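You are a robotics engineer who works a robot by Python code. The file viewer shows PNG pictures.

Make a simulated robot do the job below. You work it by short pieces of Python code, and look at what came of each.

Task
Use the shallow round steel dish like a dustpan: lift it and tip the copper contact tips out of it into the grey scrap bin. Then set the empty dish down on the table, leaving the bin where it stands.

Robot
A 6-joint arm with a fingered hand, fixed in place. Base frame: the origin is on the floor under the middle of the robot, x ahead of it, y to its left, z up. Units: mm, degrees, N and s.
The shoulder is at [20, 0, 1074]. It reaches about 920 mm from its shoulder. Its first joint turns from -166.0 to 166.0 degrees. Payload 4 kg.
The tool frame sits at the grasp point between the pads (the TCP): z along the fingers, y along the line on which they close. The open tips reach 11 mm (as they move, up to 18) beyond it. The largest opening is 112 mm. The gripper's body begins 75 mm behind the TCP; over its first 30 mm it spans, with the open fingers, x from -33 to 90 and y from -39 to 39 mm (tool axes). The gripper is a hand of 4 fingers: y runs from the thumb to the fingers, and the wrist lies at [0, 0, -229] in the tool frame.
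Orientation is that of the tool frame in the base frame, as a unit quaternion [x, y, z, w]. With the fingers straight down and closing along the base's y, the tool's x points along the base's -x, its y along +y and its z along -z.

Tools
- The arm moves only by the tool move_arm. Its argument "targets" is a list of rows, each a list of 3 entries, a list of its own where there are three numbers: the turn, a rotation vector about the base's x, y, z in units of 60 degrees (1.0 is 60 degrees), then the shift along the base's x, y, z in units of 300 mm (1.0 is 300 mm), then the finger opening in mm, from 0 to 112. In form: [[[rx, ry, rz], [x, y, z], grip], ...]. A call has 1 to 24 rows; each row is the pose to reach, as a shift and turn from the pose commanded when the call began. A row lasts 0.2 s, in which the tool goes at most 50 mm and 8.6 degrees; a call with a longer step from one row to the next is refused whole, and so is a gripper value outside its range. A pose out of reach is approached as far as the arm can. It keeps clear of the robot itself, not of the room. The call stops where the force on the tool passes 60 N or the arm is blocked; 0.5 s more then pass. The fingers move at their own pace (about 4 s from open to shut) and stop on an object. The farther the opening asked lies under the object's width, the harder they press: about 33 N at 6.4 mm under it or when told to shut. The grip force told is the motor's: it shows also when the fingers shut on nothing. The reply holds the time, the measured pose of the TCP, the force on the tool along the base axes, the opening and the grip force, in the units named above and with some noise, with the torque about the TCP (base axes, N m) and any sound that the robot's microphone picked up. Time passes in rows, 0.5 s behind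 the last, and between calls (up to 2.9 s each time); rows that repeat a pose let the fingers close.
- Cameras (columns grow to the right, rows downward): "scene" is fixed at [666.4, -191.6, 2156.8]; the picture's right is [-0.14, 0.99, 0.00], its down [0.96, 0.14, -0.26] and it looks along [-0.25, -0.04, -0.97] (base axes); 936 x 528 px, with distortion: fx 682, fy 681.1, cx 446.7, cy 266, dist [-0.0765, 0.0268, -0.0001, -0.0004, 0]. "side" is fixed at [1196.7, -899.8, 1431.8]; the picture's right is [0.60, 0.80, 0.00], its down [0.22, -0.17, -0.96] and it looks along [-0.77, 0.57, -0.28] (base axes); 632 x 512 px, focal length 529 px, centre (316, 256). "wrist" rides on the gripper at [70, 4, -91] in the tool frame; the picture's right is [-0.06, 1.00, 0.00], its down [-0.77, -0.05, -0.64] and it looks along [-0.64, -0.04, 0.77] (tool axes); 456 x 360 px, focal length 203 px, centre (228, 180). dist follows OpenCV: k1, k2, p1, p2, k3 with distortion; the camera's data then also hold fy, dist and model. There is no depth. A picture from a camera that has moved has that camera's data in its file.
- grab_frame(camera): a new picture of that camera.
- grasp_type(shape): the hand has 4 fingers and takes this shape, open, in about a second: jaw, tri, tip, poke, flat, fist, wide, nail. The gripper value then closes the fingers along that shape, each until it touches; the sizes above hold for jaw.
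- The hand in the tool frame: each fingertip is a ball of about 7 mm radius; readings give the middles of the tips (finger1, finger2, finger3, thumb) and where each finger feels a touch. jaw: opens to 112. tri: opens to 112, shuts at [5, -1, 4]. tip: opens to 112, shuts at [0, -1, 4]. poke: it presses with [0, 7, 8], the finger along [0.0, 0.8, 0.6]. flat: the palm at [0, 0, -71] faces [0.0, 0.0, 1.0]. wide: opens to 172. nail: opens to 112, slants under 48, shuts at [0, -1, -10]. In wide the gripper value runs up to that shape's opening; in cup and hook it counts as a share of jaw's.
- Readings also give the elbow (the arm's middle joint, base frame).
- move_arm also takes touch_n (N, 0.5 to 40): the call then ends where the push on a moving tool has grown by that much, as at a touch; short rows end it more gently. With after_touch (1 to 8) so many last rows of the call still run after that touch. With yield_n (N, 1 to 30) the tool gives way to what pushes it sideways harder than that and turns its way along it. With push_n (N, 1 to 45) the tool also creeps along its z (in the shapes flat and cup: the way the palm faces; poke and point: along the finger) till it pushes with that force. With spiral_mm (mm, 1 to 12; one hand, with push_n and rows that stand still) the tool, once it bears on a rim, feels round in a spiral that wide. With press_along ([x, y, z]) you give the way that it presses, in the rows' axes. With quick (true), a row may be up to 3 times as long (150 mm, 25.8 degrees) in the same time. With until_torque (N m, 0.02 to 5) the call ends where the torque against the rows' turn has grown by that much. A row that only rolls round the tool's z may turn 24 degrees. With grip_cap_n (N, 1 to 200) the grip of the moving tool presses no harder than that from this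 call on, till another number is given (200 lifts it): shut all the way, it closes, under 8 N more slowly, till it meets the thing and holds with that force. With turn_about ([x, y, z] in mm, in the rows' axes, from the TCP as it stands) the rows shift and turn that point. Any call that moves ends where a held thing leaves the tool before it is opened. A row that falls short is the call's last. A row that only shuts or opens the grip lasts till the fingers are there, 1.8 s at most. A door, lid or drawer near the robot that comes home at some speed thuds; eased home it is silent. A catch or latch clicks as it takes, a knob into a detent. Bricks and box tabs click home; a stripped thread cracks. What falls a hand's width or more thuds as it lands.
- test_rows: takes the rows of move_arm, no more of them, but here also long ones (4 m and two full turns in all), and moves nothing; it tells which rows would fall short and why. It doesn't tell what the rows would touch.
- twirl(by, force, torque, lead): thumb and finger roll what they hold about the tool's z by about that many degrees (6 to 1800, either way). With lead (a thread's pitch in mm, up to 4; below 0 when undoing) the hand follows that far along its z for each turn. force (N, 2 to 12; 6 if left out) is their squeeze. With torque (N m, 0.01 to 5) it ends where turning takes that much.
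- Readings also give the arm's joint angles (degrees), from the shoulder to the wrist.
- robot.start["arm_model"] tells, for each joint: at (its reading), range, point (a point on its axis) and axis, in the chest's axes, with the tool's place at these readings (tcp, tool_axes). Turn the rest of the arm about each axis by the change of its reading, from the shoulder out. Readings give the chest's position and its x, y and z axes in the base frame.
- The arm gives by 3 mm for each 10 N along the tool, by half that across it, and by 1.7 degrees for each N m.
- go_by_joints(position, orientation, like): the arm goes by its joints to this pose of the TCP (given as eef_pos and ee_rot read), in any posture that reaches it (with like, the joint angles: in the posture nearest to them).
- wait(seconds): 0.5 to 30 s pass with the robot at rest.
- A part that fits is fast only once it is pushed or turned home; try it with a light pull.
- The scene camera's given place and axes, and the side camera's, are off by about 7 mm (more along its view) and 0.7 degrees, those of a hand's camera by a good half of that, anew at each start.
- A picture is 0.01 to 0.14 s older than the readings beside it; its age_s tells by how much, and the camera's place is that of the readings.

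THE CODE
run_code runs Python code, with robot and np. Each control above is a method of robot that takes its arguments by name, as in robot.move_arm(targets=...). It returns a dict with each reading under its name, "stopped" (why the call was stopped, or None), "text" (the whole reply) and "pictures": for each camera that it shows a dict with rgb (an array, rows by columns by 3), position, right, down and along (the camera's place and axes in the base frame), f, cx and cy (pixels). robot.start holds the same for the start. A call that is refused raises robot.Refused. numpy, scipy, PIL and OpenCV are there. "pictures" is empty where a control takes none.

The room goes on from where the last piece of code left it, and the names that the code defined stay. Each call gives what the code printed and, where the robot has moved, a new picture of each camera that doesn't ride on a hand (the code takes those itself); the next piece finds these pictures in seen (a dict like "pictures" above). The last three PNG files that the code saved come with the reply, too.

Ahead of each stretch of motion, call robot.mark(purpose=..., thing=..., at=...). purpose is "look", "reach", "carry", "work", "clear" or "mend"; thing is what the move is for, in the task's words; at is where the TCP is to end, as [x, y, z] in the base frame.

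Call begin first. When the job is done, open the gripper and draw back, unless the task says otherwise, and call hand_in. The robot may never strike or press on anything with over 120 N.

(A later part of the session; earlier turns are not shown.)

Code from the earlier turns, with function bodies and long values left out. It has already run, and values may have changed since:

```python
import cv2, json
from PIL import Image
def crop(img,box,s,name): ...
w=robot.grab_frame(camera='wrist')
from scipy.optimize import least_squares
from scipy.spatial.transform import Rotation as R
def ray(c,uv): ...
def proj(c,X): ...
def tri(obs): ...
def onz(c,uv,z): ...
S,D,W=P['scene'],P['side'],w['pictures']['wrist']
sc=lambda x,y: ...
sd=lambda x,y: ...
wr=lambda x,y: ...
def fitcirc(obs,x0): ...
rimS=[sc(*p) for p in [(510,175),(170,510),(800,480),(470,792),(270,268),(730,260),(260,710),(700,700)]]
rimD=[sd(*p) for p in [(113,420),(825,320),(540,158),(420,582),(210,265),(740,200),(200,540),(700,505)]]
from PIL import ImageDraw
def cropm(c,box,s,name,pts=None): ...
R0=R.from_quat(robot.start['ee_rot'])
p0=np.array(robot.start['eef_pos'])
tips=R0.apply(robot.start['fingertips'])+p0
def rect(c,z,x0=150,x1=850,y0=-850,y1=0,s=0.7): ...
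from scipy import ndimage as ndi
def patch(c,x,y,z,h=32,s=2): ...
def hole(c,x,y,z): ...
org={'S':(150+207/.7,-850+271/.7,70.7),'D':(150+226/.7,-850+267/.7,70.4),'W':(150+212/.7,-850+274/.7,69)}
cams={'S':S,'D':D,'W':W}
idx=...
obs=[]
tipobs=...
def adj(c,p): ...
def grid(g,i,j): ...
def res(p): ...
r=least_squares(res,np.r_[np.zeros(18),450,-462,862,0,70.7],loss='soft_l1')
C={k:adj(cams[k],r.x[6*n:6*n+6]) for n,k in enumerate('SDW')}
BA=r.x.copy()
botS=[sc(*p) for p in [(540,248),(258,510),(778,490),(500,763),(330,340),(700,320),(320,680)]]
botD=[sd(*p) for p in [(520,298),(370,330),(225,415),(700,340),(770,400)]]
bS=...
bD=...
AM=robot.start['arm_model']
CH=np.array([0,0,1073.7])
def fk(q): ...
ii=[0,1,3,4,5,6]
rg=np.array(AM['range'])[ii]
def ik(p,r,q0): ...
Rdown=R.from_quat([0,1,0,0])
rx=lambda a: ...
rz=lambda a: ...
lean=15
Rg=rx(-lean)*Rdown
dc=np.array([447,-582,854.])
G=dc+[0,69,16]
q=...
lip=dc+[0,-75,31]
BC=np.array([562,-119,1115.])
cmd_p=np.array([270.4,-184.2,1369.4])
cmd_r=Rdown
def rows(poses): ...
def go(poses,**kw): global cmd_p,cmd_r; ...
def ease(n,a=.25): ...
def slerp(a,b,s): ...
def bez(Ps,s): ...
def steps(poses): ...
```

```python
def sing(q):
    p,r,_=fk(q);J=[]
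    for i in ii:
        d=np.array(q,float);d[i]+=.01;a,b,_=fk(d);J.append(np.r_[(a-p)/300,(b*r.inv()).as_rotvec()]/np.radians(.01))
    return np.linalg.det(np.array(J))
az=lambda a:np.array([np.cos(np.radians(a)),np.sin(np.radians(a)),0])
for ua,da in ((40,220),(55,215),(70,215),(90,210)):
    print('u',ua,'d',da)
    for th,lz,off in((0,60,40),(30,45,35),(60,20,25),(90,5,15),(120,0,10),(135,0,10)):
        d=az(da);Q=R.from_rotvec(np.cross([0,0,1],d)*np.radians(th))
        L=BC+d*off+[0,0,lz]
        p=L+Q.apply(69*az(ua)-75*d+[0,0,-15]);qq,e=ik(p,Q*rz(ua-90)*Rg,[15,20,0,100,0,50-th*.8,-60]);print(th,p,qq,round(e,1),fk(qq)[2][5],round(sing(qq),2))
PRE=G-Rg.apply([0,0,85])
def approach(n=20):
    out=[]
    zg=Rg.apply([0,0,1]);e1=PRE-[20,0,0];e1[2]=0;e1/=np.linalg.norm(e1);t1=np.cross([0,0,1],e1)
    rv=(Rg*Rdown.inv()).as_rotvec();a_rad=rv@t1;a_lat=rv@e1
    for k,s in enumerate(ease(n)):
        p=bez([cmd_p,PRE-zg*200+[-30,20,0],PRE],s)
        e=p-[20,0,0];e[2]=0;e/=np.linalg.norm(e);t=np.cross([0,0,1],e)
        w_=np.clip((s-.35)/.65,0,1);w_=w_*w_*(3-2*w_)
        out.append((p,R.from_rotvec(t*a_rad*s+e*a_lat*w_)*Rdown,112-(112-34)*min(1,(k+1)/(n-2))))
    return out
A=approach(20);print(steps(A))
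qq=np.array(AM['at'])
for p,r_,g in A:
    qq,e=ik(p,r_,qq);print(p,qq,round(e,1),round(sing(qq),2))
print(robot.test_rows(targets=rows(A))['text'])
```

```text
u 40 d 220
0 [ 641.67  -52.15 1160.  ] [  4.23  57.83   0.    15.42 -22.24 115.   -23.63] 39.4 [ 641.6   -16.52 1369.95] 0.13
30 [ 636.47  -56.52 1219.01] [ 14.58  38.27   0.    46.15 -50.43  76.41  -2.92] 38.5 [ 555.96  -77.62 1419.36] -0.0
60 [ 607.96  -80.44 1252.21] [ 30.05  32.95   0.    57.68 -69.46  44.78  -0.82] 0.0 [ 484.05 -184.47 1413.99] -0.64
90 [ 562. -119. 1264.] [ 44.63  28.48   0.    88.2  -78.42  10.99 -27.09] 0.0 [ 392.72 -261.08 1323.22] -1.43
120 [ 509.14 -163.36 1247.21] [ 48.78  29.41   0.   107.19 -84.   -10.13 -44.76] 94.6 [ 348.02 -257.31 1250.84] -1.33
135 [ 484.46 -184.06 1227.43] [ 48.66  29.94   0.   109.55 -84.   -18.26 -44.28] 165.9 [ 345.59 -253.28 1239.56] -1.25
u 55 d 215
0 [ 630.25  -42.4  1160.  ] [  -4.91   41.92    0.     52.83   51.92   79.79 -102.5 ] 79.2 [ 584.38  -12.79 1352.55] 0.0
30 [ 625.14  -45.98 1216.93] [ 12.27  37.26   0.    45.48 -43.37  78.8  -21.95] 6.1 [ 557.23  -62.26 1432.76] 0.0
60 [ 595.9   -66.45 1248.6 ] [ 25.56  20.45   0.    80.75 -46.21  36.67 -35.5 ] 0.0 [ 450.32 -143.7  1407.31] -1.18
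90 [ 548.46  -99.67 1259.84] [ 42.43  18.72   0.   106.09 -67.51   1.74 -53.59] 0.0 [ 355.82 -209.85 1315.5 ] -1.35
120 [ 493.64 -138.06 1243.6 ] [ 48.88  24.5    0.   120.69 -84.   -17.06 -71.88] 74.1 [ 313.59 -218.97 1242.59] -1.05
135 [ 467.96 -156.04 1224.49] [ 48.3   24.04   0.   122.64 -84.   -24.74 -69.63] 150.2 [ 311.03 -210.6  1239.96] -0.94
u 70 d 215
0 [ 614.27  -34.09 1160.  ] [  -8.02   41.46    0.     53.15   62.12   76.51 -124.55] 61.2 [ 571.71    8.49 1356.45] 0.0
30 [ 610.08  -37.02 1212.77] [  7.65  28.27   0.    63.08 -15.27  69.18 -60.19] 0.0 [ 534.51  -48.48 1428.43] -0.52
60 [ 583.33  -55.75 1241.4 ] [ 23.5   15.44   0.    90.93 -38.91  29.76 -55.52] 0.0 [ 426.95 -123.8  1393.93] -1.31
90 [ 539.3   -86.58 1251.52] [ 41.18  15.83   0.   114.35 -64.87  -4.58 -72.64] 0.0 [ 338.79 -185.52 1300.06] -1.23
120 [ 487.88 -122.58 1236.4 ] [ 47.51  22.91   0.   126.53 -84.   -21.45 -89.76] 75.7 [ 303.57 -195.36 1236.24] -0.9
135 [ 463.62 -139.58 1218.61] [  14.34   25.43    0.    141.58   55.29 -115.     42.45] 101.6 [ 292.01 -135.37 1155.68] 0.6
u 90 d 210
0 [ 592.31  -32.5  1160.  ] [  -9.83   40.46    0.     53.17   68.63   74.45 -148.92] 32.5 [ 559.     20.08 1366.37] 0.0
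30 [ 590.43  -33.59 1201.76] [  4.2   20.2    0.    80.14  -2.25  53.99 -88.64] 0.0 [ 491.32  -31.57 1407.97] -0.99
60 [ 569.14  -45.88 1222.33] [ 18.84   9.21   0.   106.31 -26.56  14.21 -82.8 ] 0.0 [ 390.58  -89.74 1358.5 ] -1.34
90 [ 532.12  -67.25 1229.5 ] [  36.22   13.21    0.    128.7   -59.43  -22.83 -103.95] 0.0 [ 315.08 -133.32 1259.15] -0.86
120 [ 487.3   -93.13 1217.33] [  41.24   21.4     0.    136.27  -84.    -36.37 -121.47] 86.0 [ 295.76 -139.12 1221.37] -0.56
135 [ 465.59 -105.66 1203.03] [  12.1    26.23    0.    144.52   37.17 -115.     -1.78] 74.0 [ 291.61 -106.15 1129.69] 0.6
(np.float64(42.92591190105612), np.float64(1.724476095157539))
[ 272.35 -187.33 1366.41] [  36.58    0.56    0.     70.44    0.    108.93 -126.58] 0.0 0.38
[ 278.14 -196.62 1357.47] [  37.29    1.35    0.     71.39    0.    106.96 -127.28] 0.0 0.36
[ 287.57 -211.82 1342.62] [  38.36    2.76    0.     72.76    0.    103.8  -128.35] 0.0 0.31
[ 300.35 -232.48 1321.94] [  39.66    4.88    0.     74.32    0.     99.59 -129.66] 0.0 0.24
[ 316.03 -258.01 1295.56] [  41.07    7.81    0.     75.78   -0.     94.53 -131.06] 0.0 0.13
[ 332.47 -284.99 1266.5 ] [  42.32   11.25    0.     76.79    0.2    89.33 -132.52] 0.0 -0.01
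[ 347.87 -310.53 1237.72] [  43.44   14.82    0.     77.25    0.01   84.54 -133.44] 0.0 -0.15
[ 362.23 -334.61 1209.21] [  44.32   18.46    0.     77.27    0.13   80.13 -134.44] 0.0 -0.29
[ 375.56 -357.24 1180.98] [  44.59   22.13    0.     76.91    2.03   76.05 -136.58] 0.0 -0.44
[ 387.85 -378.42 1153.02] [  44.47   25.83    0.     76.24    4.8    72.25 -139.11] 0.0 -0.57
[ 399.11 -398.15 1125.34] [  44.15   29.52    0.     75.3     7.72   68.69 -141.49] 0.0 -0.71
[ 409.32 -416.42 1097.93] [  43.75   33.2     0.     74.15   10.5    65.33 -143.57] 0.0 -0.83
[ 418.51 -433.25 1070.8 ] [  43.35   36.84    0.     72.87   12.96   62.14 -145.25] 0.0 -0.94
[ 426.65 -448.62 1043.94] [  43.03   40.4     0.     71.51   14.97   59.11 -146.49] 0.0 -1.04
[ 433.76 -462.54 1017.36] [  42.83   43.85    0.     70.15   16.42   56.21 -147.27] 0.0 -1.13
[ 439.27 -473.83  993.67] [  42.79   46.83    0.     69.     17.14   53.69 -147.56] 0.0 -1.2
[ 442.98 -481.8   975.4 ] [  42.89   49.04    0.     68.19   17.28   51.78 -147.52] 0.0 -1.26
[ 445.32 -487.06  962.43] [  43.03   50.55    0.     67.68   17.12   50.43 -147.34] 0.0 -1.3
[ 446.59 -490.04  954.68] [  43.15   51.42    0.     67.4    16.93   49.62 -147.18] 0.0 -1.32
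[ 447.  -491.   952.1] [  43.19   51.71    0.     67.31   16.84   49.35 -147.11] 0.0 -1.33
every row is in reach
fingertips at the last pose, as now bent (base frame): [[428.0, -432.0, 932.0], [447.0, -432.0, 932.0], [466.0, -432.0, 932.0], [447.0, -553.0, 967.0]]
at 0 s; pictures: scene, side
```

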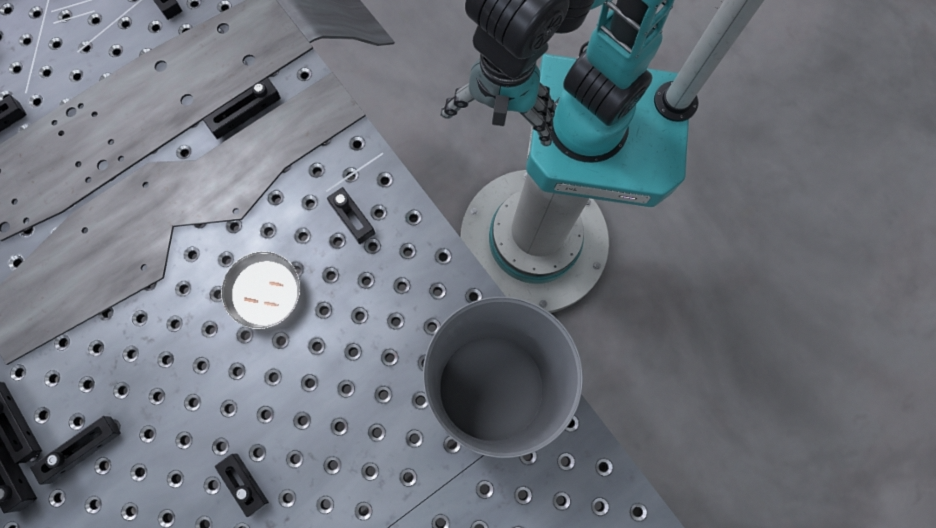

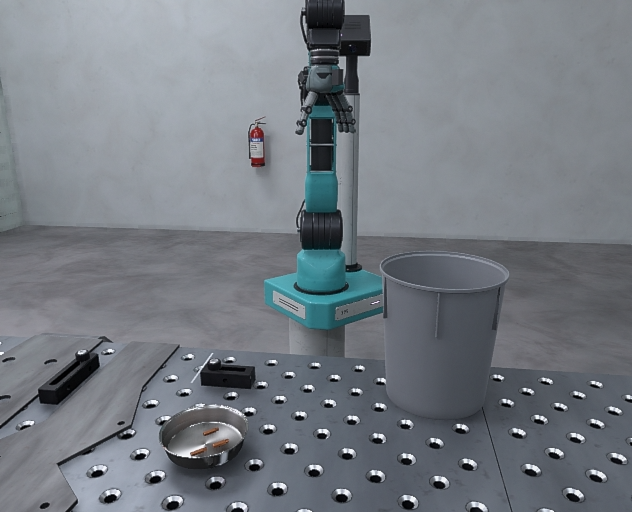

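```python
for ua,da in ((0,180),(10,190),(30,180),(45,175),(45,190),(70,175),(90,175)):
    print('u',ua,'d',da)
    for th,lz,off in((0,60,40),(30,45,35),(45,35,30),(60,20,25),(90,10,10),(120,10,0),(135,10,-10)):
        d=az(da);Q=R.from_rotvec(np.cross([0,0,1],d)*np.radians(th))
        L=BC+d*off+[0,0,lz]
        p=L+Q.apply(69*az(ua)-75*d+[0,0,-15]);qq,e=ik(p,Q*rz(ua-90)*Rg,[15,20,0,100,0,50-th*.8,-ua]);print(th,p,qq,round(e,1),fk(qq)[2][5],round(sing(qq),2))
```

```text
u 0 d 180
0 [ 666. -119. 1160.] [ 10.33  60.07   0.    12.36  -5.22 115.    -5.56] 71.8 [ 642.17 -106.18 1361.79] 0.0
30 [ 659.21 -119.   1219.01] [  9.91  53.88   0.     9.94  12.49 101.32 -21.82] 3.2 [ 596.57 -117.81 1438.35] 0.0
45 [ 644.43 -119.   1241.22] [ 15.56  30.     0.    57.97 -16.57  61.96   1.16] 0.0 [ 530.03 -119.05 1439.36] -0.62
60 [ 621.99 -119.   1252.21] [ 17.69  17.92   0.    82.6  -15.19  34.91  -3.87] 0.0 [ 460.2  -119.04 1413.99] -1.31
90 [ 567. -119. 1269.] [ 25.6    6.08   0.   116.71 -25.56 -14.72 -14.  ] 0.0 [ 346.   -119.04 1328.22] -1.11
120 [ 502.99 -119.   1257.21] [ 39.1   19.78   0.   140.52 -84.   -52.22 -72.97] 20.8 [ 285.8  -116.57 1220.83] -0.29
135 [ 480.78 -119.   1237.43] [  15.6    25.9     0.    145.16   32.59 -115.     37.91] 4.2 [ 283.25 -116.87 1126.89] 0.59
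u 10 d 190
0 [ 664.42 -100.94 1160.  ] [  8.7   59.78   0.    12.75  -9.45 115.   -10.05] 67.3 [ 644.52  -82.62 1362.87] 0.02
30 [ 657.73 -102.12 1219.01] [ 13.44  41.57   0.    38.3  -27.68  82.38   5.01] 24.9 [ 580.04  -96.73 1427.74] 0.0
45 [ 643.18 -104.69 1241.22] [ 18.13  31.87   0.    54.54 -31.43  63.12   3.75] 0.0 [ 530.52 -124.6  1439.36] -0.49
60 [ 621.08 -108.58 1252.21] [ 21.64  19.73   0.    80.02 -27.48  36.51  -6.34] 0.0 [ 461.76 -136.72 1413.99] -1.25
90 [ 566.92 -118.13 1269.  ] [ 33.7   10.07   0.   112.85 -42.56  -9.34 -22.36] 0.0 [ 349.28 -156.54 1328.22] -1.22
120 [ 503.89 -129.25 1257.21] [ 44.95  21.1    0.   133.69 -84.   -37.18 -65.95] 29.7 [ 291.89 -162.37 1228.68] -0.59
135 [ 482.02 -133.1  1237.43] [  16.33   26.23    0.    141.45   50.   -115.     59.76] 33.7 [ 291.14 -141.4  1146.14] 0.62
u 30 d 180
0 [ 656.76  -84.5  1160.  ] [  7.13  59.29   0.    13.05 -18.43 115.   -20.22] 55.5 [ 643.46  -53.27 1365.82] 0.06
30 [ 651.2   -84.5  1214.39] [  1.14  40.77   0.    39.87  36.68  79.06 -66.55] 8.2 [ 577.19  -57.43 1426.88] 0.0
45 [ 637.89  -84.5  1234.68] [  5.06  25.05   0.    68.73   8.    53.56 -39.9 ] 0.0 [ 517.9   -54.91 1427.23] -0.93
60 [ 617.37  -84.5  1244.2 ] [  6.75  14.63   0.    90.19   2.81  27.82 -35.06] 0.0 [ 451.63  -54.91 1399.13] -1.41
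90 [ 567.    -84.5  1259.76] [ 10.2    4.12   0.   121.98  -2.72 -23.1  -32.51] 0.0 [ 346.    -54.92 1311.06] -0.95
120 [ 507.61  -84.5  1249.2 ] [  5.42  13.59   0.   144.04  22.04 -84.    -5.64] 0.0 [ 290.57  -54.93 1183.13] 0.15
135 [ 487.32  -84.5  1230.89] [  10.38   26.34    0.    146.52    3.35 -114.55  -20.63] 0.0 [ 294.77  -54.92 1110.9 ] 0.58
u 45 d 175
0 [ 645.66  -73.26 1160.  ] [  6.07  58.61   0.    13.63 -24.87 115.   -28.13] 41.2 [ 639.93  -33.04 1369.54] 0.12
30 [ 642.18  -72.96 1206.69] [ -4.33  40.73   0.    41.72  53.83  71.99 -92.48] 1.6 [ 567.38  -21.37 1416.2 ] 0.0
45 [ 631.36  -72.01 1223.79] [ -1.55  23.26   0.    75.62  21.73  45.06 -59.22] 0.0 [ 506.47  -15.55 1406.99] -1.14
60 [ 614.09  -70.5  1230.86] [ -1.79  14.46   0.    95.42  17.73  20.08 -50.75] 0.0 [ 446.35  -10.29 1374.35] -1.48
90 [ 571.59  -66.78 1244.35] [ -5.19   8.03   0.   124.32  24.9  -29.59 -34.26] 0.0 [ 355.38   -2.34 1282.44] -0.87
120 [ 520.1   -62.28 1235.86] [-13.71  22.47   0.   139.39  84.   -60.95  30.7 ] 46.9 [ 320.57   -6.15 1209.54] -0.19
135 [ 503.06  -60.78 1220.  ] [   6.73   28.87    0.    142.14  -21.95 -115.    -67.63] 19.6 [ 324.52   -6.7  1109.51] 0.65
u 45 d 190
0 [ 645.26  -64.13 1160.  ] [  5.25  58.45   0.    13.96 -24.6  115.   -27.54] 40.5 [ 640.37  -24.51 1369.72] 0.12
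30 [ 640.22  -65.02 1212.77] [  2.06  35.06   0.    50.9   17.85  74.36 -62.82] 0.0 [ 566.89  -43.47 1428.43] -0.3
45 [ 627.62  -67.24 1232.39] [  6.67  22.15   0.    74.24  -0.95  50.02 -47.32] 0.0 [ 501.62  -54.99 1422.98] -1.04
60 [ 608.06  -70.69 1241.4 ] [ 10.36  12.99   0.    93.55  -7.31  25.42 -44.57] 0.0 [ 437.58  -66.28 1393.93] -1.4
90 [ 560.05  -79.16 1256.52] [ 20.16   4.91   0.   123.09 -22.84 -23.14 -50.09] 0.0 [ 336.51  -84.1  1305.05] -0.93
120 [ 503.16  -89.19 1246.4 ] [  33.85   19.72    0.    141.96  -84.    -56.7  -105.99] 36.6 [ 290.93  -88.77 1218.3 ] -0.21
135 [ 483.83  -92.6  1228.61] [  11.94   26.37    0.    145.65   22.8  -115.     -1.67] 11.4 [ 291.47  -88.14 1117.78] 0.59
u 70 d 175
0 [ 620.47  -57.21 1160.  ] [  -5.71   42.05    0.     52.06   61.22   76.2  -126.05] 63.2 [ 575.19  -12.82 1355.68] 0.0
30 [ 620.53  -57.22 1193.44] [ -5.71  28.08   0.    70.53  33.15  53.58 -92.04] 0.0 [ 528.68    8.26 1392.5 ] -0.91
45 [ 613.9   -56.64 1205.05] [ -5.81  19.04   0.    89.19  25.15  30.88 -79.3 ] 0.0 [ 474.03   13.04 1372.18] -1.42
60 [ 602.1   -55.6  1207.92] [ -7.03  13.63   0.   105.49  24.5    6.65 -70.17] 0.0 [ 424.07   17.4  1331.71] -1.47
90 [ 572.79  -53.04 1217.86] [-13.21  15.63   0.   128.58  44.69 -39.91 -40.62] 0.0 [ 357.61   23.2  1233.21] -0.7
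120 [ 534.5   -49.69 1212.92] [   5.     31.28    0.    138.98  -42.63 -111.67 -115.04] 0.0 [ 341.18   24.68 1115.73] 0.63
135 [ 522.93  -48.68 1201.27] [   5.65   33.1     0.    135.17  -27.07 -115.    -97.47] 49.7 [ 361.22    1.75 1099.49] 0.75
u 90 d 175
0 [ 596.87  -53.05 1160.  ] [  -7.64   40.86    0.     52.39   67.54   74.3  -150.09] 33.4 [ 562.38    0.41 1365.98] 0.0
30 [ 600.11  -53.33 1181.5 ] [  -6.3    21.82    0.     85.23   27.85   41.24 -104.08] 0.0 [ 490.75   15.49 1370.32] -1.27
45 [ 597.27  -53.09 1188.17] [ -7.08  15.82   0.   100.38  24.88  18.7  -94.56] 0.0 [ 443.12   19.65 1340.81] -1.5
60 [ 590.39  -52.48 1187.24] [ -8.76  13.46   0.   114.21  27.02  -5.67 -84.94] 0.0 [ 402.31   23.22 1293.29] -1.34
90 [ 572.97  -50.96 1193.99] [-16.38  24.51   0.   132.14  63.24 -48.45 -39.75] 0.0 [ 357.95   27.08 1188.85] -0.52
120 [ 546.57  -48.65 1192.24] [   4.42   36.19    0.    134.73  -36.01 -115.   -128.42] 13.1 [ 363.98   19.15 1088.07] 0.75
135 [ 539.92  -48.07 1184.39] [   5.73   37.49    0.    128.5   -25.78 -115.   -116.23] 70.5 [ 394.8    -3.67 1083.29] 0.84
at 0 s; pictures: none, as the robot has not moved
```

```python
robot.mark(purpose='reach',thing='shallow round steel dish',at=[float(v) for v in G])
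o=go(A)
w1=robot.grab_frame(camera='wrist');W1=w1['pictures']['wrist']
t=np.linspace(0,2*np.pi,48)
circ=lambda x,y,z,r:np.c_[x+r*np.cos(t),y+r*np.sin(t),z+0*t]
cropm(W1,(0,0,456,360),3,'a.png')
cropm(W1,(0,0,456,360),2,'b.png',np.r_[circ(446.9,-581.8,884.8,75.8),circ(446.8,-582.4,855.4,63.9)])
```

```text
t: 4.6
eef_pos: [446.8, -491.1, 951.3]
ee_rot: [0.0, 0.992, -0.129, -0.002]
contact_force: [0.2, -0.5, -0.2]
wrist_torque: [0.03, 0.0, 0.02]
finger_gap: 32.7
grasp_force: 0.0
shape: jaw
fingertips: [[18.6, 23.3, 4.0], [0.3, 23.4, 3.7], [-19.3, 22.8, 3.7], [0.0, -23.8, 2.5]]
joint angles: [43.2, 52.0, 0.0, 66.9, 17.0, 49.8, -147.2]
elbow: [256.6, -224.9, 1286.3]
joints allow a turn about the tool's z of: [320.0, -20.0]
chest position: [0.7, 0.2, 1073.5]
chest axes: [[1.0, 0.0, 0.0], [0.0, 1.0, 0.0], [0.0, 0.0, 1.0]]
at 5 s; pictures: scene, side, a.png, b.png
```

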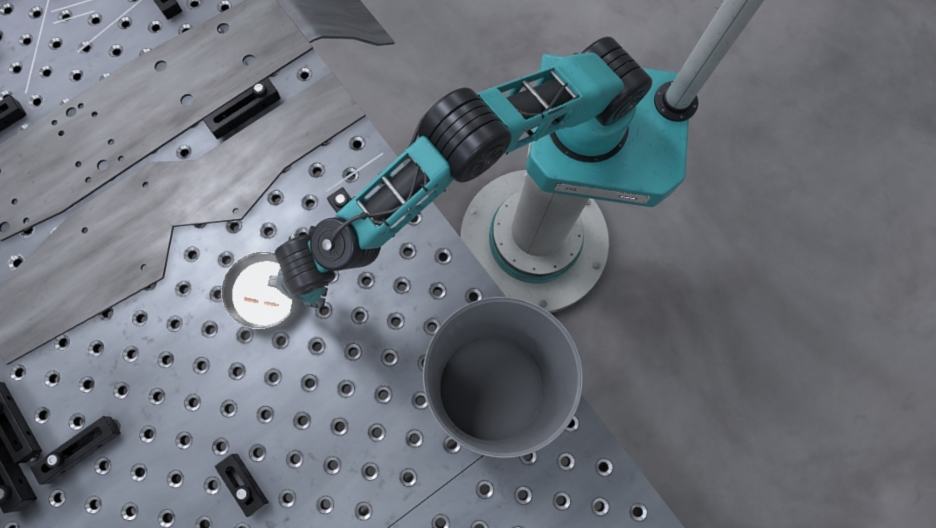

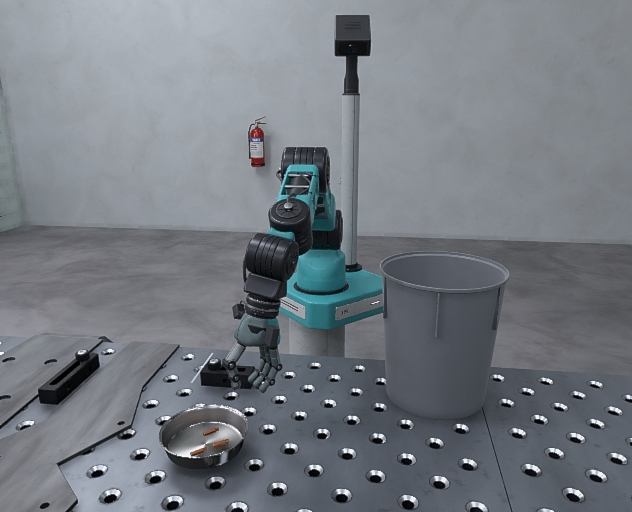

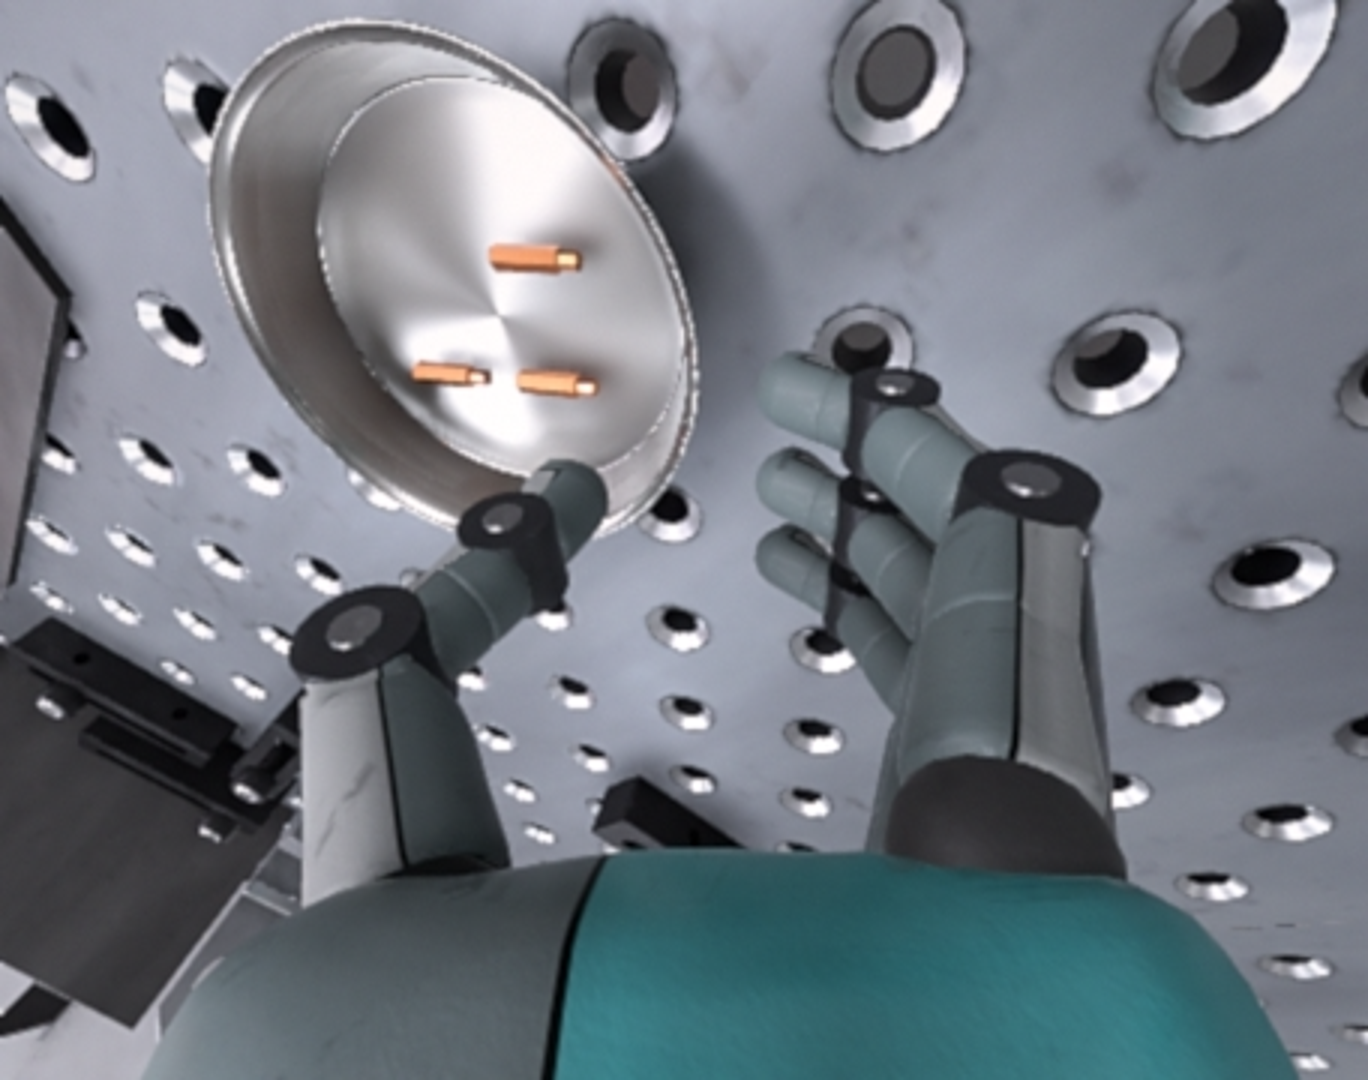

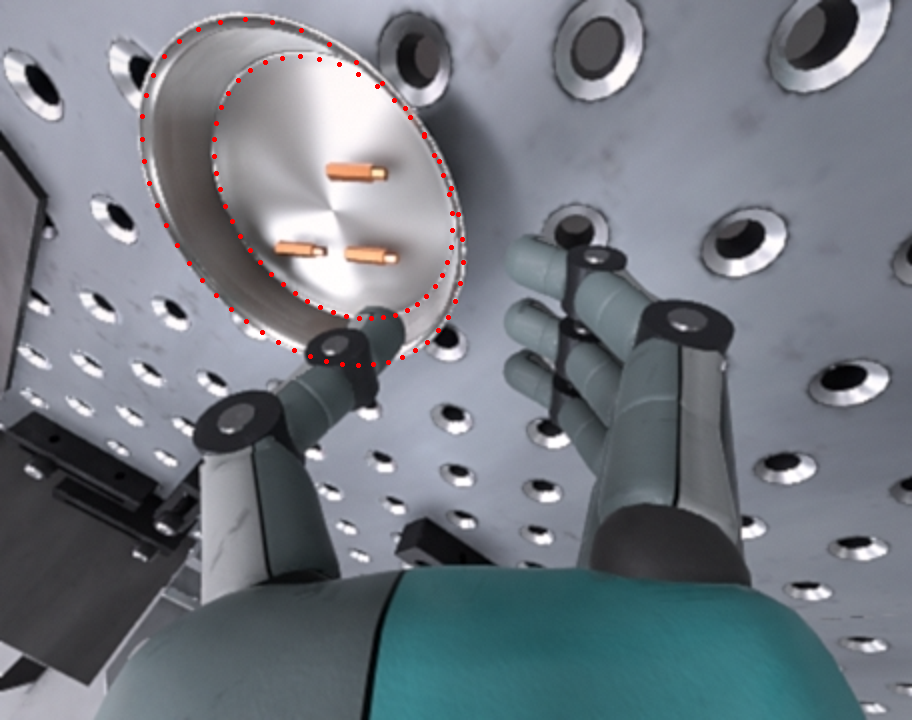

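```python
w3=lambda x,y:np.array([x/3-.5,y/3-.5])
rimW=[w3(*p) for p in [(360,17),(270,52),(208,190),(235,320),(310,435),(410,513),(650,516),(699,380),(672,260),(600,142),(520,70),(440,30)]]
botW=[w3(*p) for p in [(450,76),(365,105),(319,215),(340,325),(410,420),(500,469),(630,455),(675,400)]]
Rw0=R.from_quat(w['ee_rot']);Rw1=R.from_quat(w1['ee_rot'])
def adjW(c,Rw,p):
    Q=Rw*Rw0.inv();return adj(c,np.r_[Q.apply(p[:3]),Q.apply(p[3:6])])
def cres(c,uvs,x,y,z,r_):
    X=np.atleast_2d(onz(c,np.array(uvs),z));a=np.arctan2(X[:,1]-y,X[:,0]-x)
    f=lambda a:proj(c,np.c_[x+r_*np.cos(a),y+r_*np.sin(a),z+0*a])
    q=f(a);T=f(a+.01)-f(a-.01);T/=np.linalg.norm(T,axis=1)[:,None];e=np.array(uvs)-q
    return e[:,0]*T[:,1]-e[:,1]*T[:,0]
obs1=[]
for i,j in [(-1,0),(0,1),(1,0),(1,1),(1,2),(0,-4),(-1,-4),(1,-3),(1,-4),(2,-1),(2,-2),(2,2)]:
    X=grid(BA[18:],i,j);h=hole(W1,X[0],X[1],852);print(i,j,X,np.array(h) if h else None)
holesW={(-1,0):[(833,90),(885,152),(967,50),(940,118),(855,20),(848,135)],(0,1):[(1052,378),(1130,311),(1182,348),(1100,416),(1160,392),(1078,332)],(1,2):[(1213,583),(1280,539),(1336,565),(1270,608)],(0,-4):[(136,310),(155,291),(208,345),(190,366)],(-1,-4):[(6,95),(20,74),(95,165),(80,182)],(2,-1):[(648,625),(675,605),(710,632),(682,652)]}
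tp=[((610,430),(528,373),(216,236),(535,258)),((408,560),(428,534),(200,261),(451,375)),((570,592),(606,465),(225,260),(558,385))]
def res2(p):
    Cc={k:adj(cams[k],p[6*n:6*n+6]) for n,k in enumerate('SDW')};c1=adjW(W1,Rw1,p[12:18])
    x,y,zr,rr,zb,rb=p[23:29]
    o=[res(p[:23])]
    o[0][:2*len(obs)]*=0.4
    for c,a,b in((Cc['S'],rimS,botS),(Cc['D'],rimD,botD),(c1,rimW,botW)):
        o+=[cres(c,a,x,y,zr,rr)/.5,cres(c,b,x,y,zb,rb)/.5]
    for (i,j),u in holesW.items():
        X=grid(p[18:23],i,j);o.append(cres(c1,[w3(*v) for v in u],*X,p[29])/.7)
    for n,(a,b,c,d) in enumerate(tp):
        X=p[30+3*n:33+3*n]
        o+=[(proj(Cc['S'],X)[0]-sc(*a))/.5,(proj(Cc['D'],X)[0]-sd(*b))/.5,(proj(Cc['W'],X)[0]-wr(*c))/.5,(proj(c1,X)[0]-w3(*d))/.5]
    return np.concatenate(o)
r2=least_squares(res2,np.r_[BA,447,-582,885,76,855,64,17,427,-562,861,466,-604,861,467,-563,861],loss='soft_l1')
print(r2.x,'\n',np.sqrt(np.diag(np.linalg.inv(r2.jac.T@r2.jac))),np.std(r2.fun))
B2=r2.x;C={k:adj(cams[k],B2[6*n:6*n+6]) for n,k in enumerate('SDW')}
print(fitcirc([(C['S'],bS),(C['D'],bD)],[550,-130,1130,120]))
cropm(W1,(60,0,250,190),6,'a.png')
s1=dict(C['D']);s1['rgb']=seen['side']['rgb']
cropm(s1,(150,310,310,480),6,'b.png',Rw1.apply(o['fingertips'])+o['eef_pos'])
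```

```text
Traceback (most recent call last):
  File "code9", line 5, in <module>
    Rw0=R.from_quat(w['ee_rot']);Rw1=R.from_quat(w1['ee_rot'])
                    ~^^^^^^^^^^
KeyError: 'ee_rot'
at 5 s; pictures: none, as the robot has not moved
```

```python
Rw0=R.from_quat(robot.start['ee_rot']);Rw1=R.from_quat(o['ee_rot'])
def adjW(c,Rw,p):
    Q=Rw*Rw0.inv();return adj(c,np.r_[Q.apply(p[:3]),Q.apply(p[3:6])])
def cres(c,uvs,x,y,z,r_):
    X=np.atleast_2d(onz(c,np.array(uvs),z));a=np.arctan2(X[:,1]-y,X[:,0]-x)
    f=lambda a:proj(c,np.c_[x+r_*np.cos(a),y+r_*np.sin(a),z+0*a])
    q=f(a);T=f(a+.01)-f(a-.01);T/=np.linalg.norm(T,axis=1)[:,None];e=np.array(uvs)-q
    return e[:,0]*T[:,1]-e[:,1]*T[:,0]
holesW0=[[(833,90),(885,152),(967,50),(940,118),(855,20),(848,135)],[(1052,378),(1130,311),(1182,348),(1100,416),(1160,392),(1078,332)],[(1213,583),(1280,539),(1336,565),(1270,608)],[(136,310),(155,291),(208,345),(190,366)],[(6,95),(20,74),(95,165),(80,182)],[(648,625),(675,605),(710,632),(682,652)]]
holesW={}
for u in holesW0:
    X=onz(W1,np.array([w3(*v) for v in u]),852).mean(0);ij=(X[:2]-BA[18:20])/71;print(X,ij);holesW[tuple(np.round(ij).astype(int))]=u
tp=[((610,430),(528,373),(216,236),(535,258)),((408,560),(428,534),(200,261),(451,375)),((570,592),(606,465),(225,260),(558,385))]
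def res2(p):
    Cc={k:adj(cams[k],p[6*n:6*n+6]) for n,k in enumerate('SDW')};c1=adjW(W1,Rw1,p[12:18])
    x,y,zr,rr,zb,rb=p[23:29]
    o=[res(p[:23])]
    o[0][:2*len(obs)]*=0.3
    for c,a,b in((Cc['S'],rimS,botS),(Cc['D'],rimD,botD),(c1,rimW,botW)):
        o+=[cres(c,a,x,y,zr,rr)/.5,cres(c,b,x,y,zb,rb)/.5]
    for (i,j),u in holesW.items():
        X=grid(p[18:23],i,j);o.append(cres(c1,[w3(*v) for v in u],*X,p[29])/.7)
    for n,(a,b,c,d) in enumerate(tp):
        X=p[30+3*n:33+3*n]
        o+=[(proj(Cc['S'],X)[0]-sc(*a))/.5,(proj(Cc['D'],X)[0]-sd(*b))/.5,(proj(Cc['W'],X)[0]-wr(*c))/.5,(proj(c1,X)[0]-w3(*d))/.5]
    return np.concatenate(o)
r2=least_squares(res2,np.r_[BA,447,-582,885,76,855,64,17,427,-562,861,466,-604,861,467,-563,861],loss='soft_l1')
print(r2.x,'\n',np.sqrt(np.diag(np.linalg.inv(r2.jac.T@r2.jac))),np.std(r2.fun))
B2=r2.x;C={k:adj(cams[k],B2[6*n:6*n+6]) for n,k in enumerate('SDW')}
print(fitcirc([(C['S'],bS),(C['D'],bD)],[550,-130,1130,120]))
cropm(W1,(60,0,250,190),6,'a.png')
s1=dict(C['D']);s1['rgb']=seen['side']['rgb']
cropm(s1,(150,310,310,480),6,'b.png',Rw1.apply(o['fingertips'])+o['eef_pos'])
```

```text
[ 390.88 -463.73  852.  ] [-0.99 -0.01]
[ 454.5  -393.66  852.  ] [-0.1   0.98]
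[ 522.39 -325.48  852.  ] [0.86 1.94]
[ 456.26 -737.61  852.  ] [-0.07 -3.86]
[ 387.87 -738.05  852.  ] [-1.03 -3.87]
[ 593.8  -530.38  852.  ] [ 1.87 -0.94]
[   2.11    0.96   -7.32    0.29   -0.42    0.7    -3.38    5.3    -2.78   -0.44   -0.18   -0.01    1.55   -0.73   -0.15    0.45    0.22    0.13
  459.53 -460.91  843.84    0.17   71.24  445.98 -579.24  886.46   75.65  857.02   64.02   15.78  425.69 -558.82  861.84  464.71 -600.87  862.06
  466.21 -560.08  861.93] 
 [4.15 3.27 3.61 0.17 0.22 0.15 3.92 4.32 3.5  0.17 0.17 0.2  1.94 1.66 1.7  0.07 0.12 0.14 1.89 1.76 2.12 0.12 0.25 1.95 1.84 2.08 0.35 2.2  0.36
 0.15 1.97 1.85 2.27 2.03 1.95 2.24 2.   1.89 2.24] 0.5139428958824357
(array([ 559.4, -117.6, 1114.7,  120.5]), array([0. , 0.5, 0.5, 0.7, 0.3, 0.7, 0.7, 0.9, 0.2, 0. , 0.9, 0.2, 0.7, 0.1, 0.2, 0.3]))
at 5 s; pictures: a.png, b.png
```

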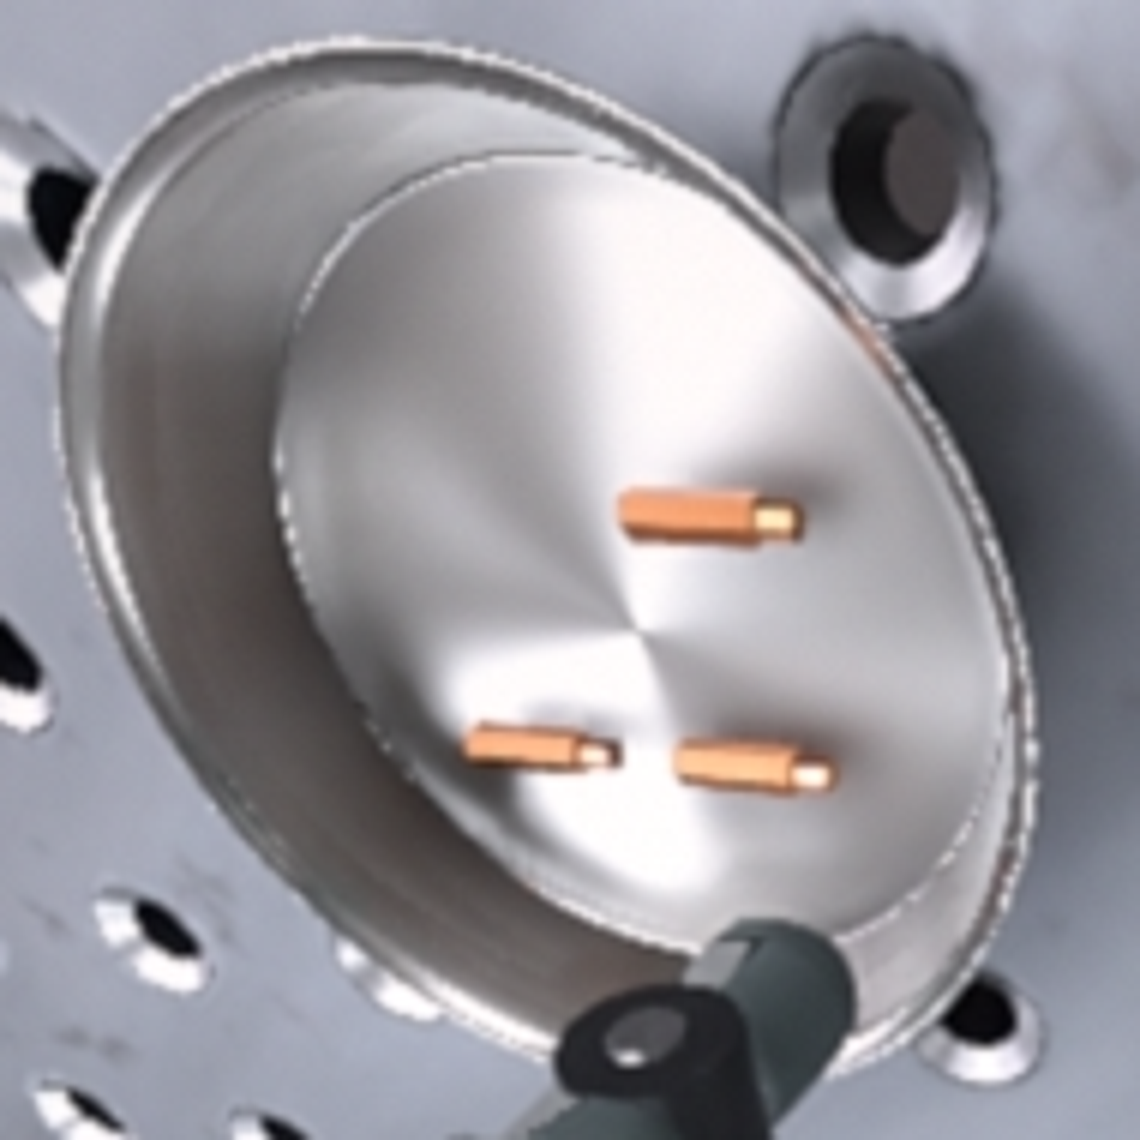

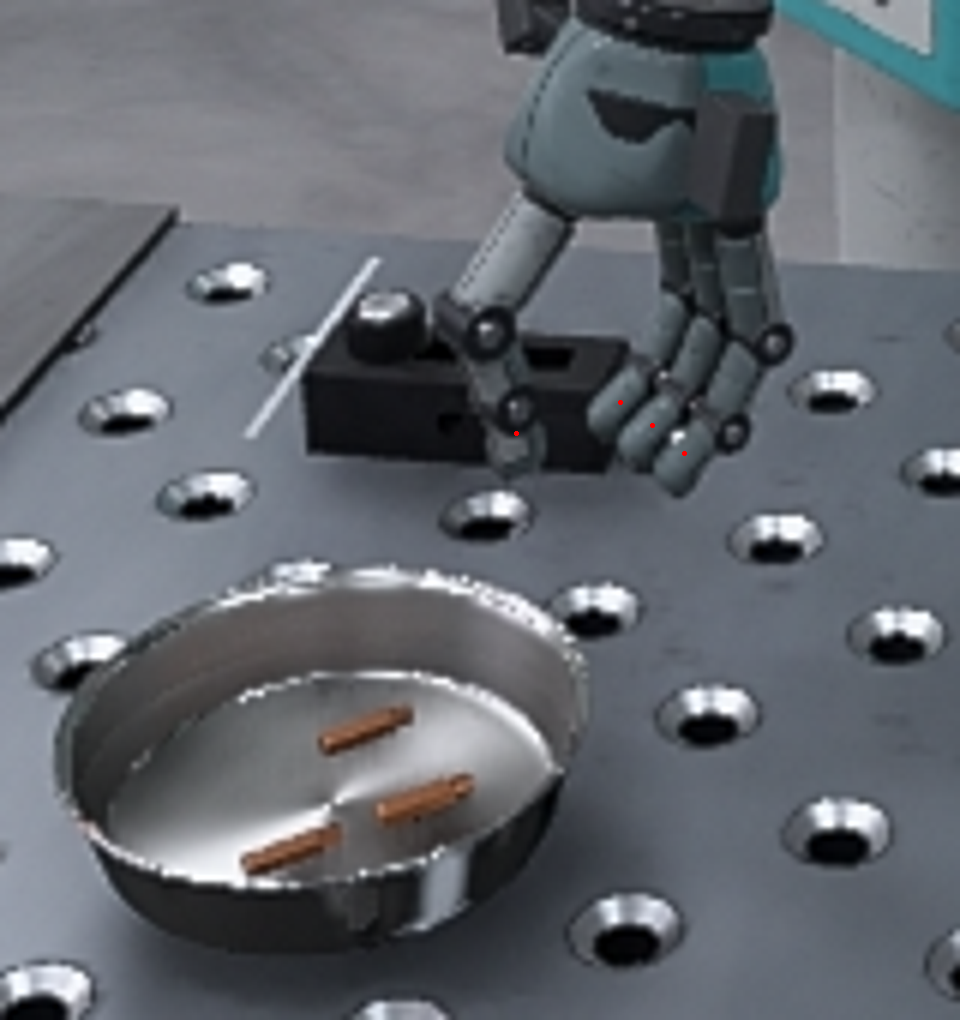

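```python
T1=Rw1.apply(o['fingertips'])+o['eef_pos']
s6=lambda x,y:np.array([150+x/6-.5,310+y/6-.5])
fD=np.array([s6(610,418),s6(640,445),s6(677,470),s6(515,452)]);fW=np.array([w3(797,392),w3(790,483),w3(785,555),w3(568,497)])
print(proj(W1,T1)-fW,proj(adjW(W1,Rw1,B2[12:18]),T1)-fW)
def res3(p):
    return np.r_[res2(p),(proj(adj(D,p[6:12]),T1)-fD).ravel()/1.0,(proj(adjW(W1,Rw1,p[12:18]),T1)-fW).ravel()/2.5,(p[22]-70.71)/.2]
r3=least_squares(res3,B2,loss='soft_l1');print(r3.x,r3.fun[-17:])
B3=r3.x;C={k:adj(cams[k],B3[6*n:6*n+6]) for n,k in enumerate('SDW')}
print(fitcirc([(C['S'],bS),(C['D'],bD)],[550,-130,1130,120]))
```

```text
[[ 5.32  7.41]
 [ 5.68  6.03]
 [ 4.43  7.  ]
 [-2.07  7.25]] [[ 5.3   5.59]
 [ 5.59  4.69]
 [ 4.27  6.06]
 [-2.94  6.21]]
[   1.16    0.75  -10.93    0.35   -0.37    0.79   -9.45   12.5    -0.99   -0.46   -0.26    0.06    2.29    0.62    4.38    0.5     0.28    0.24
  459.42 -458.14  849.06    0.26   70.73  446.17 -575.71  891.4    75.05  862.07   63.57   15.68  426.02 -555.48  866.96  464.8  -597.12  867.19
  466.24 -556.64  867.05] [ 0.57 -0.04  0.8  -0.52  0.03 -0.04 -1.14 -0.27  0.42  0.28  0.7  -0.19  0.33  0.33 -1.86  0.33  0.09]
(array([ 558.2, -117.5, 1118. ,  119.6]), array([0. , 0.6, 0.3, 0.8, 0.4, 0.8, 0.7, 0.7, 0.2, 0.2, 0.8, 0.1, 0.8, 0.2, 0.2, 0.4]))
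at 5 s; pictures: none, as the robot has not moved
```

```python
G=np.array([446,-507.5,877.]);lean=18;Rg=rx(-lean)*Rdown
robot.mark(purpose='reach',thing='shallow round steel dish',at=[float(v) for v in G])
p_a,r_a=cmd_p.copy(),cmd_r
o=go([(p_a+(G-p_a)*s,slerp(r_a,Rg,s),34-10*s) for s in ease(7,.4)])
W2=robot.grab_frame(camera='wrist')['pictures']['wrist']
cropm(W2,(0,0,456,360),3,'a.png')
cropm(robot.grab_frame(camera='side')['pictures']['side'],(140,330,300,490),6,'b.png')
```

```text
t: 6.2
eef_pos: [446.3, -509.1, 878.1]
ee_rot: [0.0, 0.988, -0.154, 0.001]
contact_force: [-0.1, -0.2, -0.1]
wrist_torque: [-0.01, 0.03, 0.0]
finger_gap: 23.0
grasp_force: 0.0
shape: jaw
fingertips: [[18.9, 18.9, 5.3], [0.1, 19.3, 5.8], [-19.1, 19.1, 4.5], [-0.3, -19.2, 3.3]]
joint angles: [43.8, 58.5, 0.0, 68.4, 16.5, 39.4, -145.7]
elbow: [273.5, -243.7, 1244.1]
joints allow a turn about the tool's z of: [310.0, -20.0]
chest position: [0.7, 0.2, 1073.5]
chest axes: [[1.0, 0.0, 0.0], [0.0, 1.0, 0.0], [0.0, 0.0, 1.0]]
at 6 s; pictures: scene, side, a.png, b.png
```

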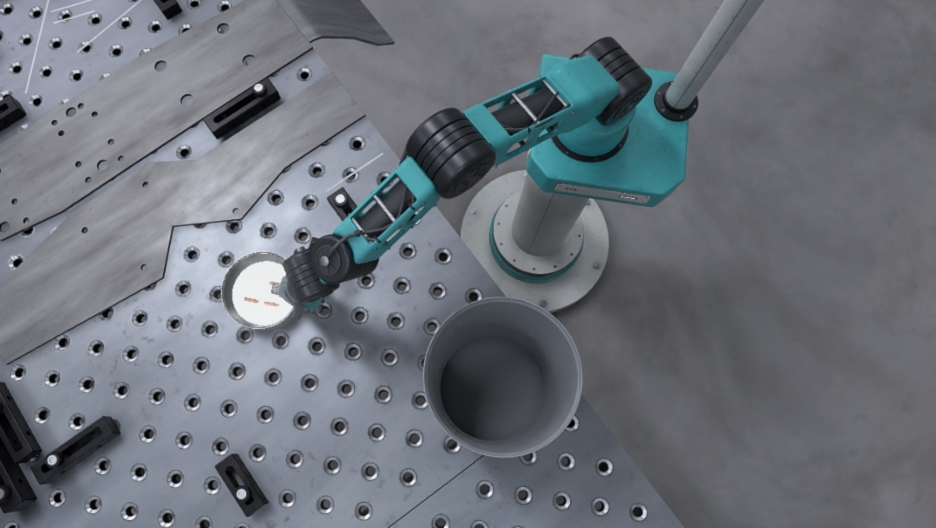

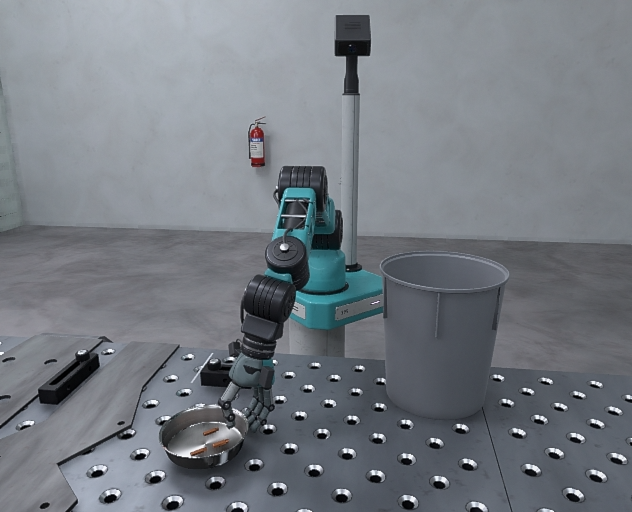

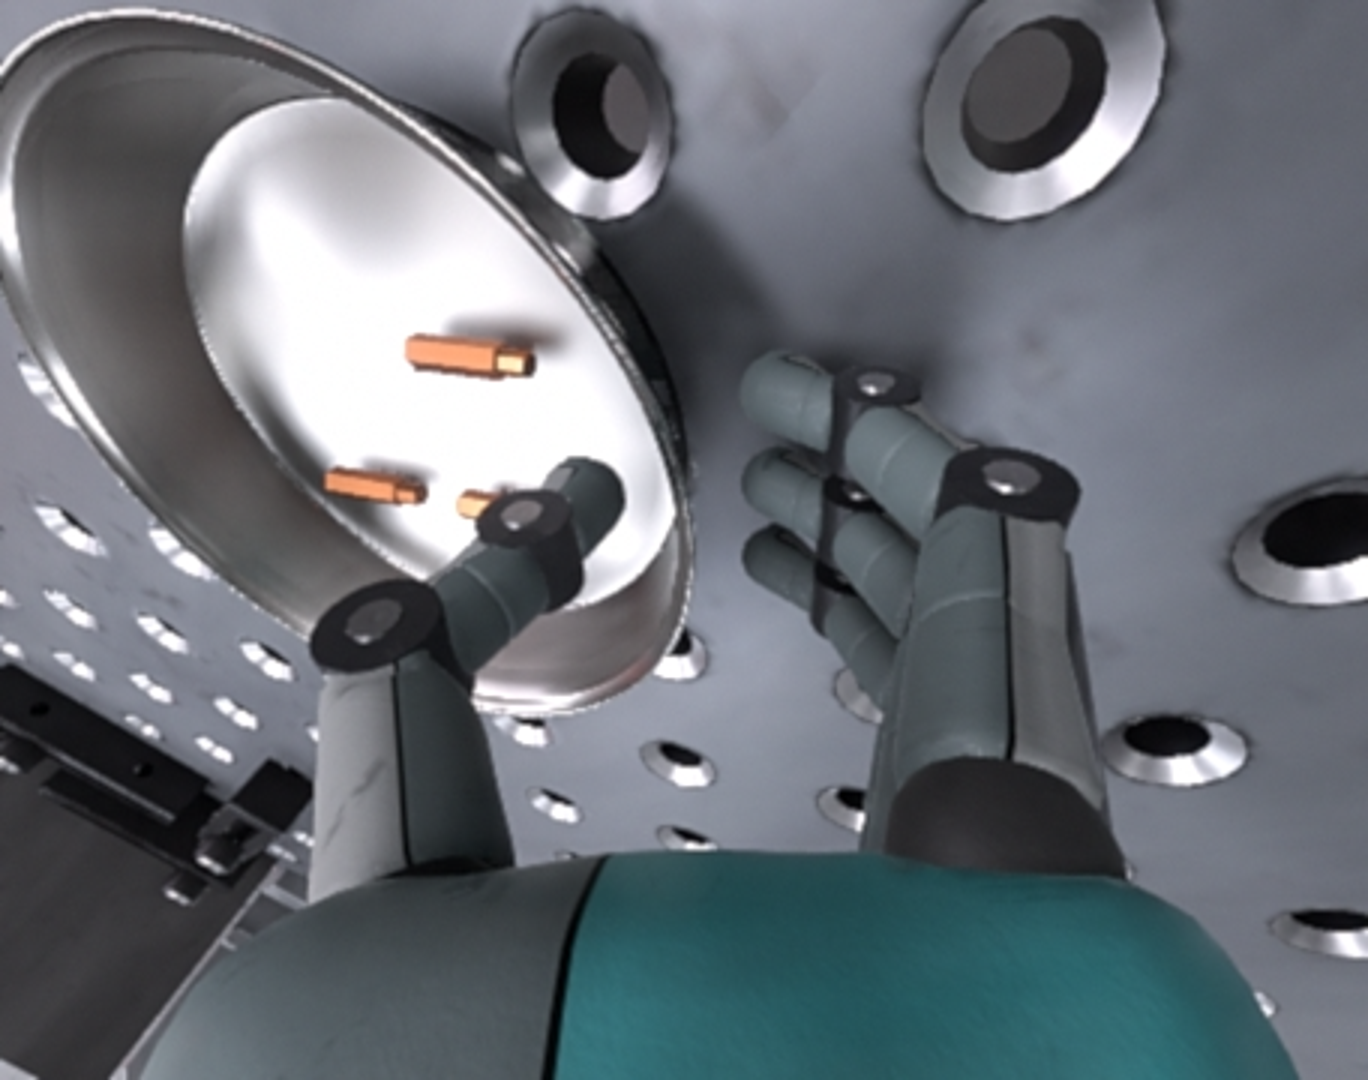

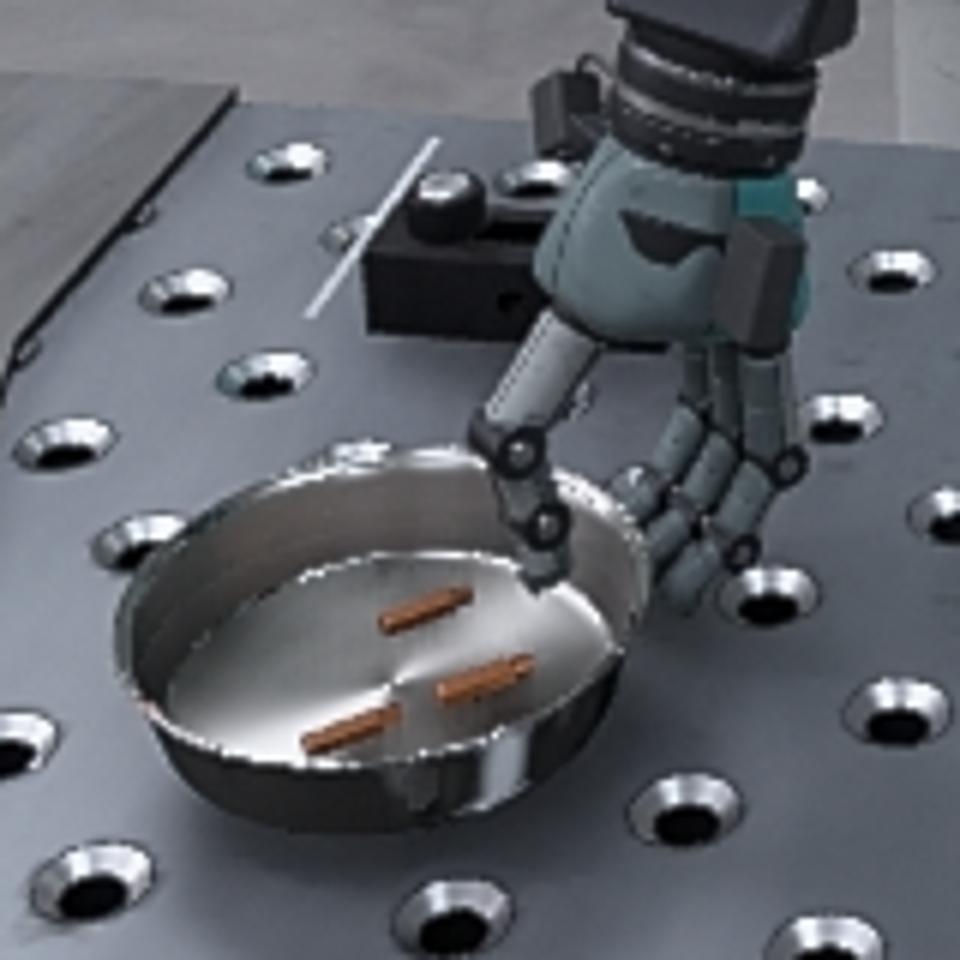

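```python
Rw2=R.from_quat(o['ee_rot']);c2=adjW(W2,Rw2,B3[12:18])
rim2=[w3(*p) for p in [(130,9),(30,38),(300,52),(450,148),(600,303),(693,540),(660,668),(540,714),(230,593),(100,443),(20,310)]]
bot2=[w3(*p) for p in [(310,98),(215,143),(184,240),(215,365),(300,485),(400,572),(620,592),(665,540)]]
for u,rr in((rim2,75.05),(bot2,63.6)):
    s=least_squares(lambda p:cres(c2,u,*p,rr),[446,-576,880]);print(s.x,s.fun)
print(Rw2.apply(o['fingertips'])+o['eef_pos'])
```

```text
[ 447.56 -576.54  888.13] [-0.13 -1.35  0.71  0.83 -0.51  0.6  -0.73 -0.02 -2.58  1.91  2.15]
[ 447.48 -576.51  859.81] [-0.01 -0.21  0.06  0.34  0.95 -1.21 -0.3   0.43]
[[ 427.42 -492.72  867.26]
 [ 446.22 -492.48  866.7 ]
 [ 465.41 -492.27  868.04]
 [ 446.6  -528.39  880.8 ]]
at 6 s; pictures: none, as the robot has not moved
```

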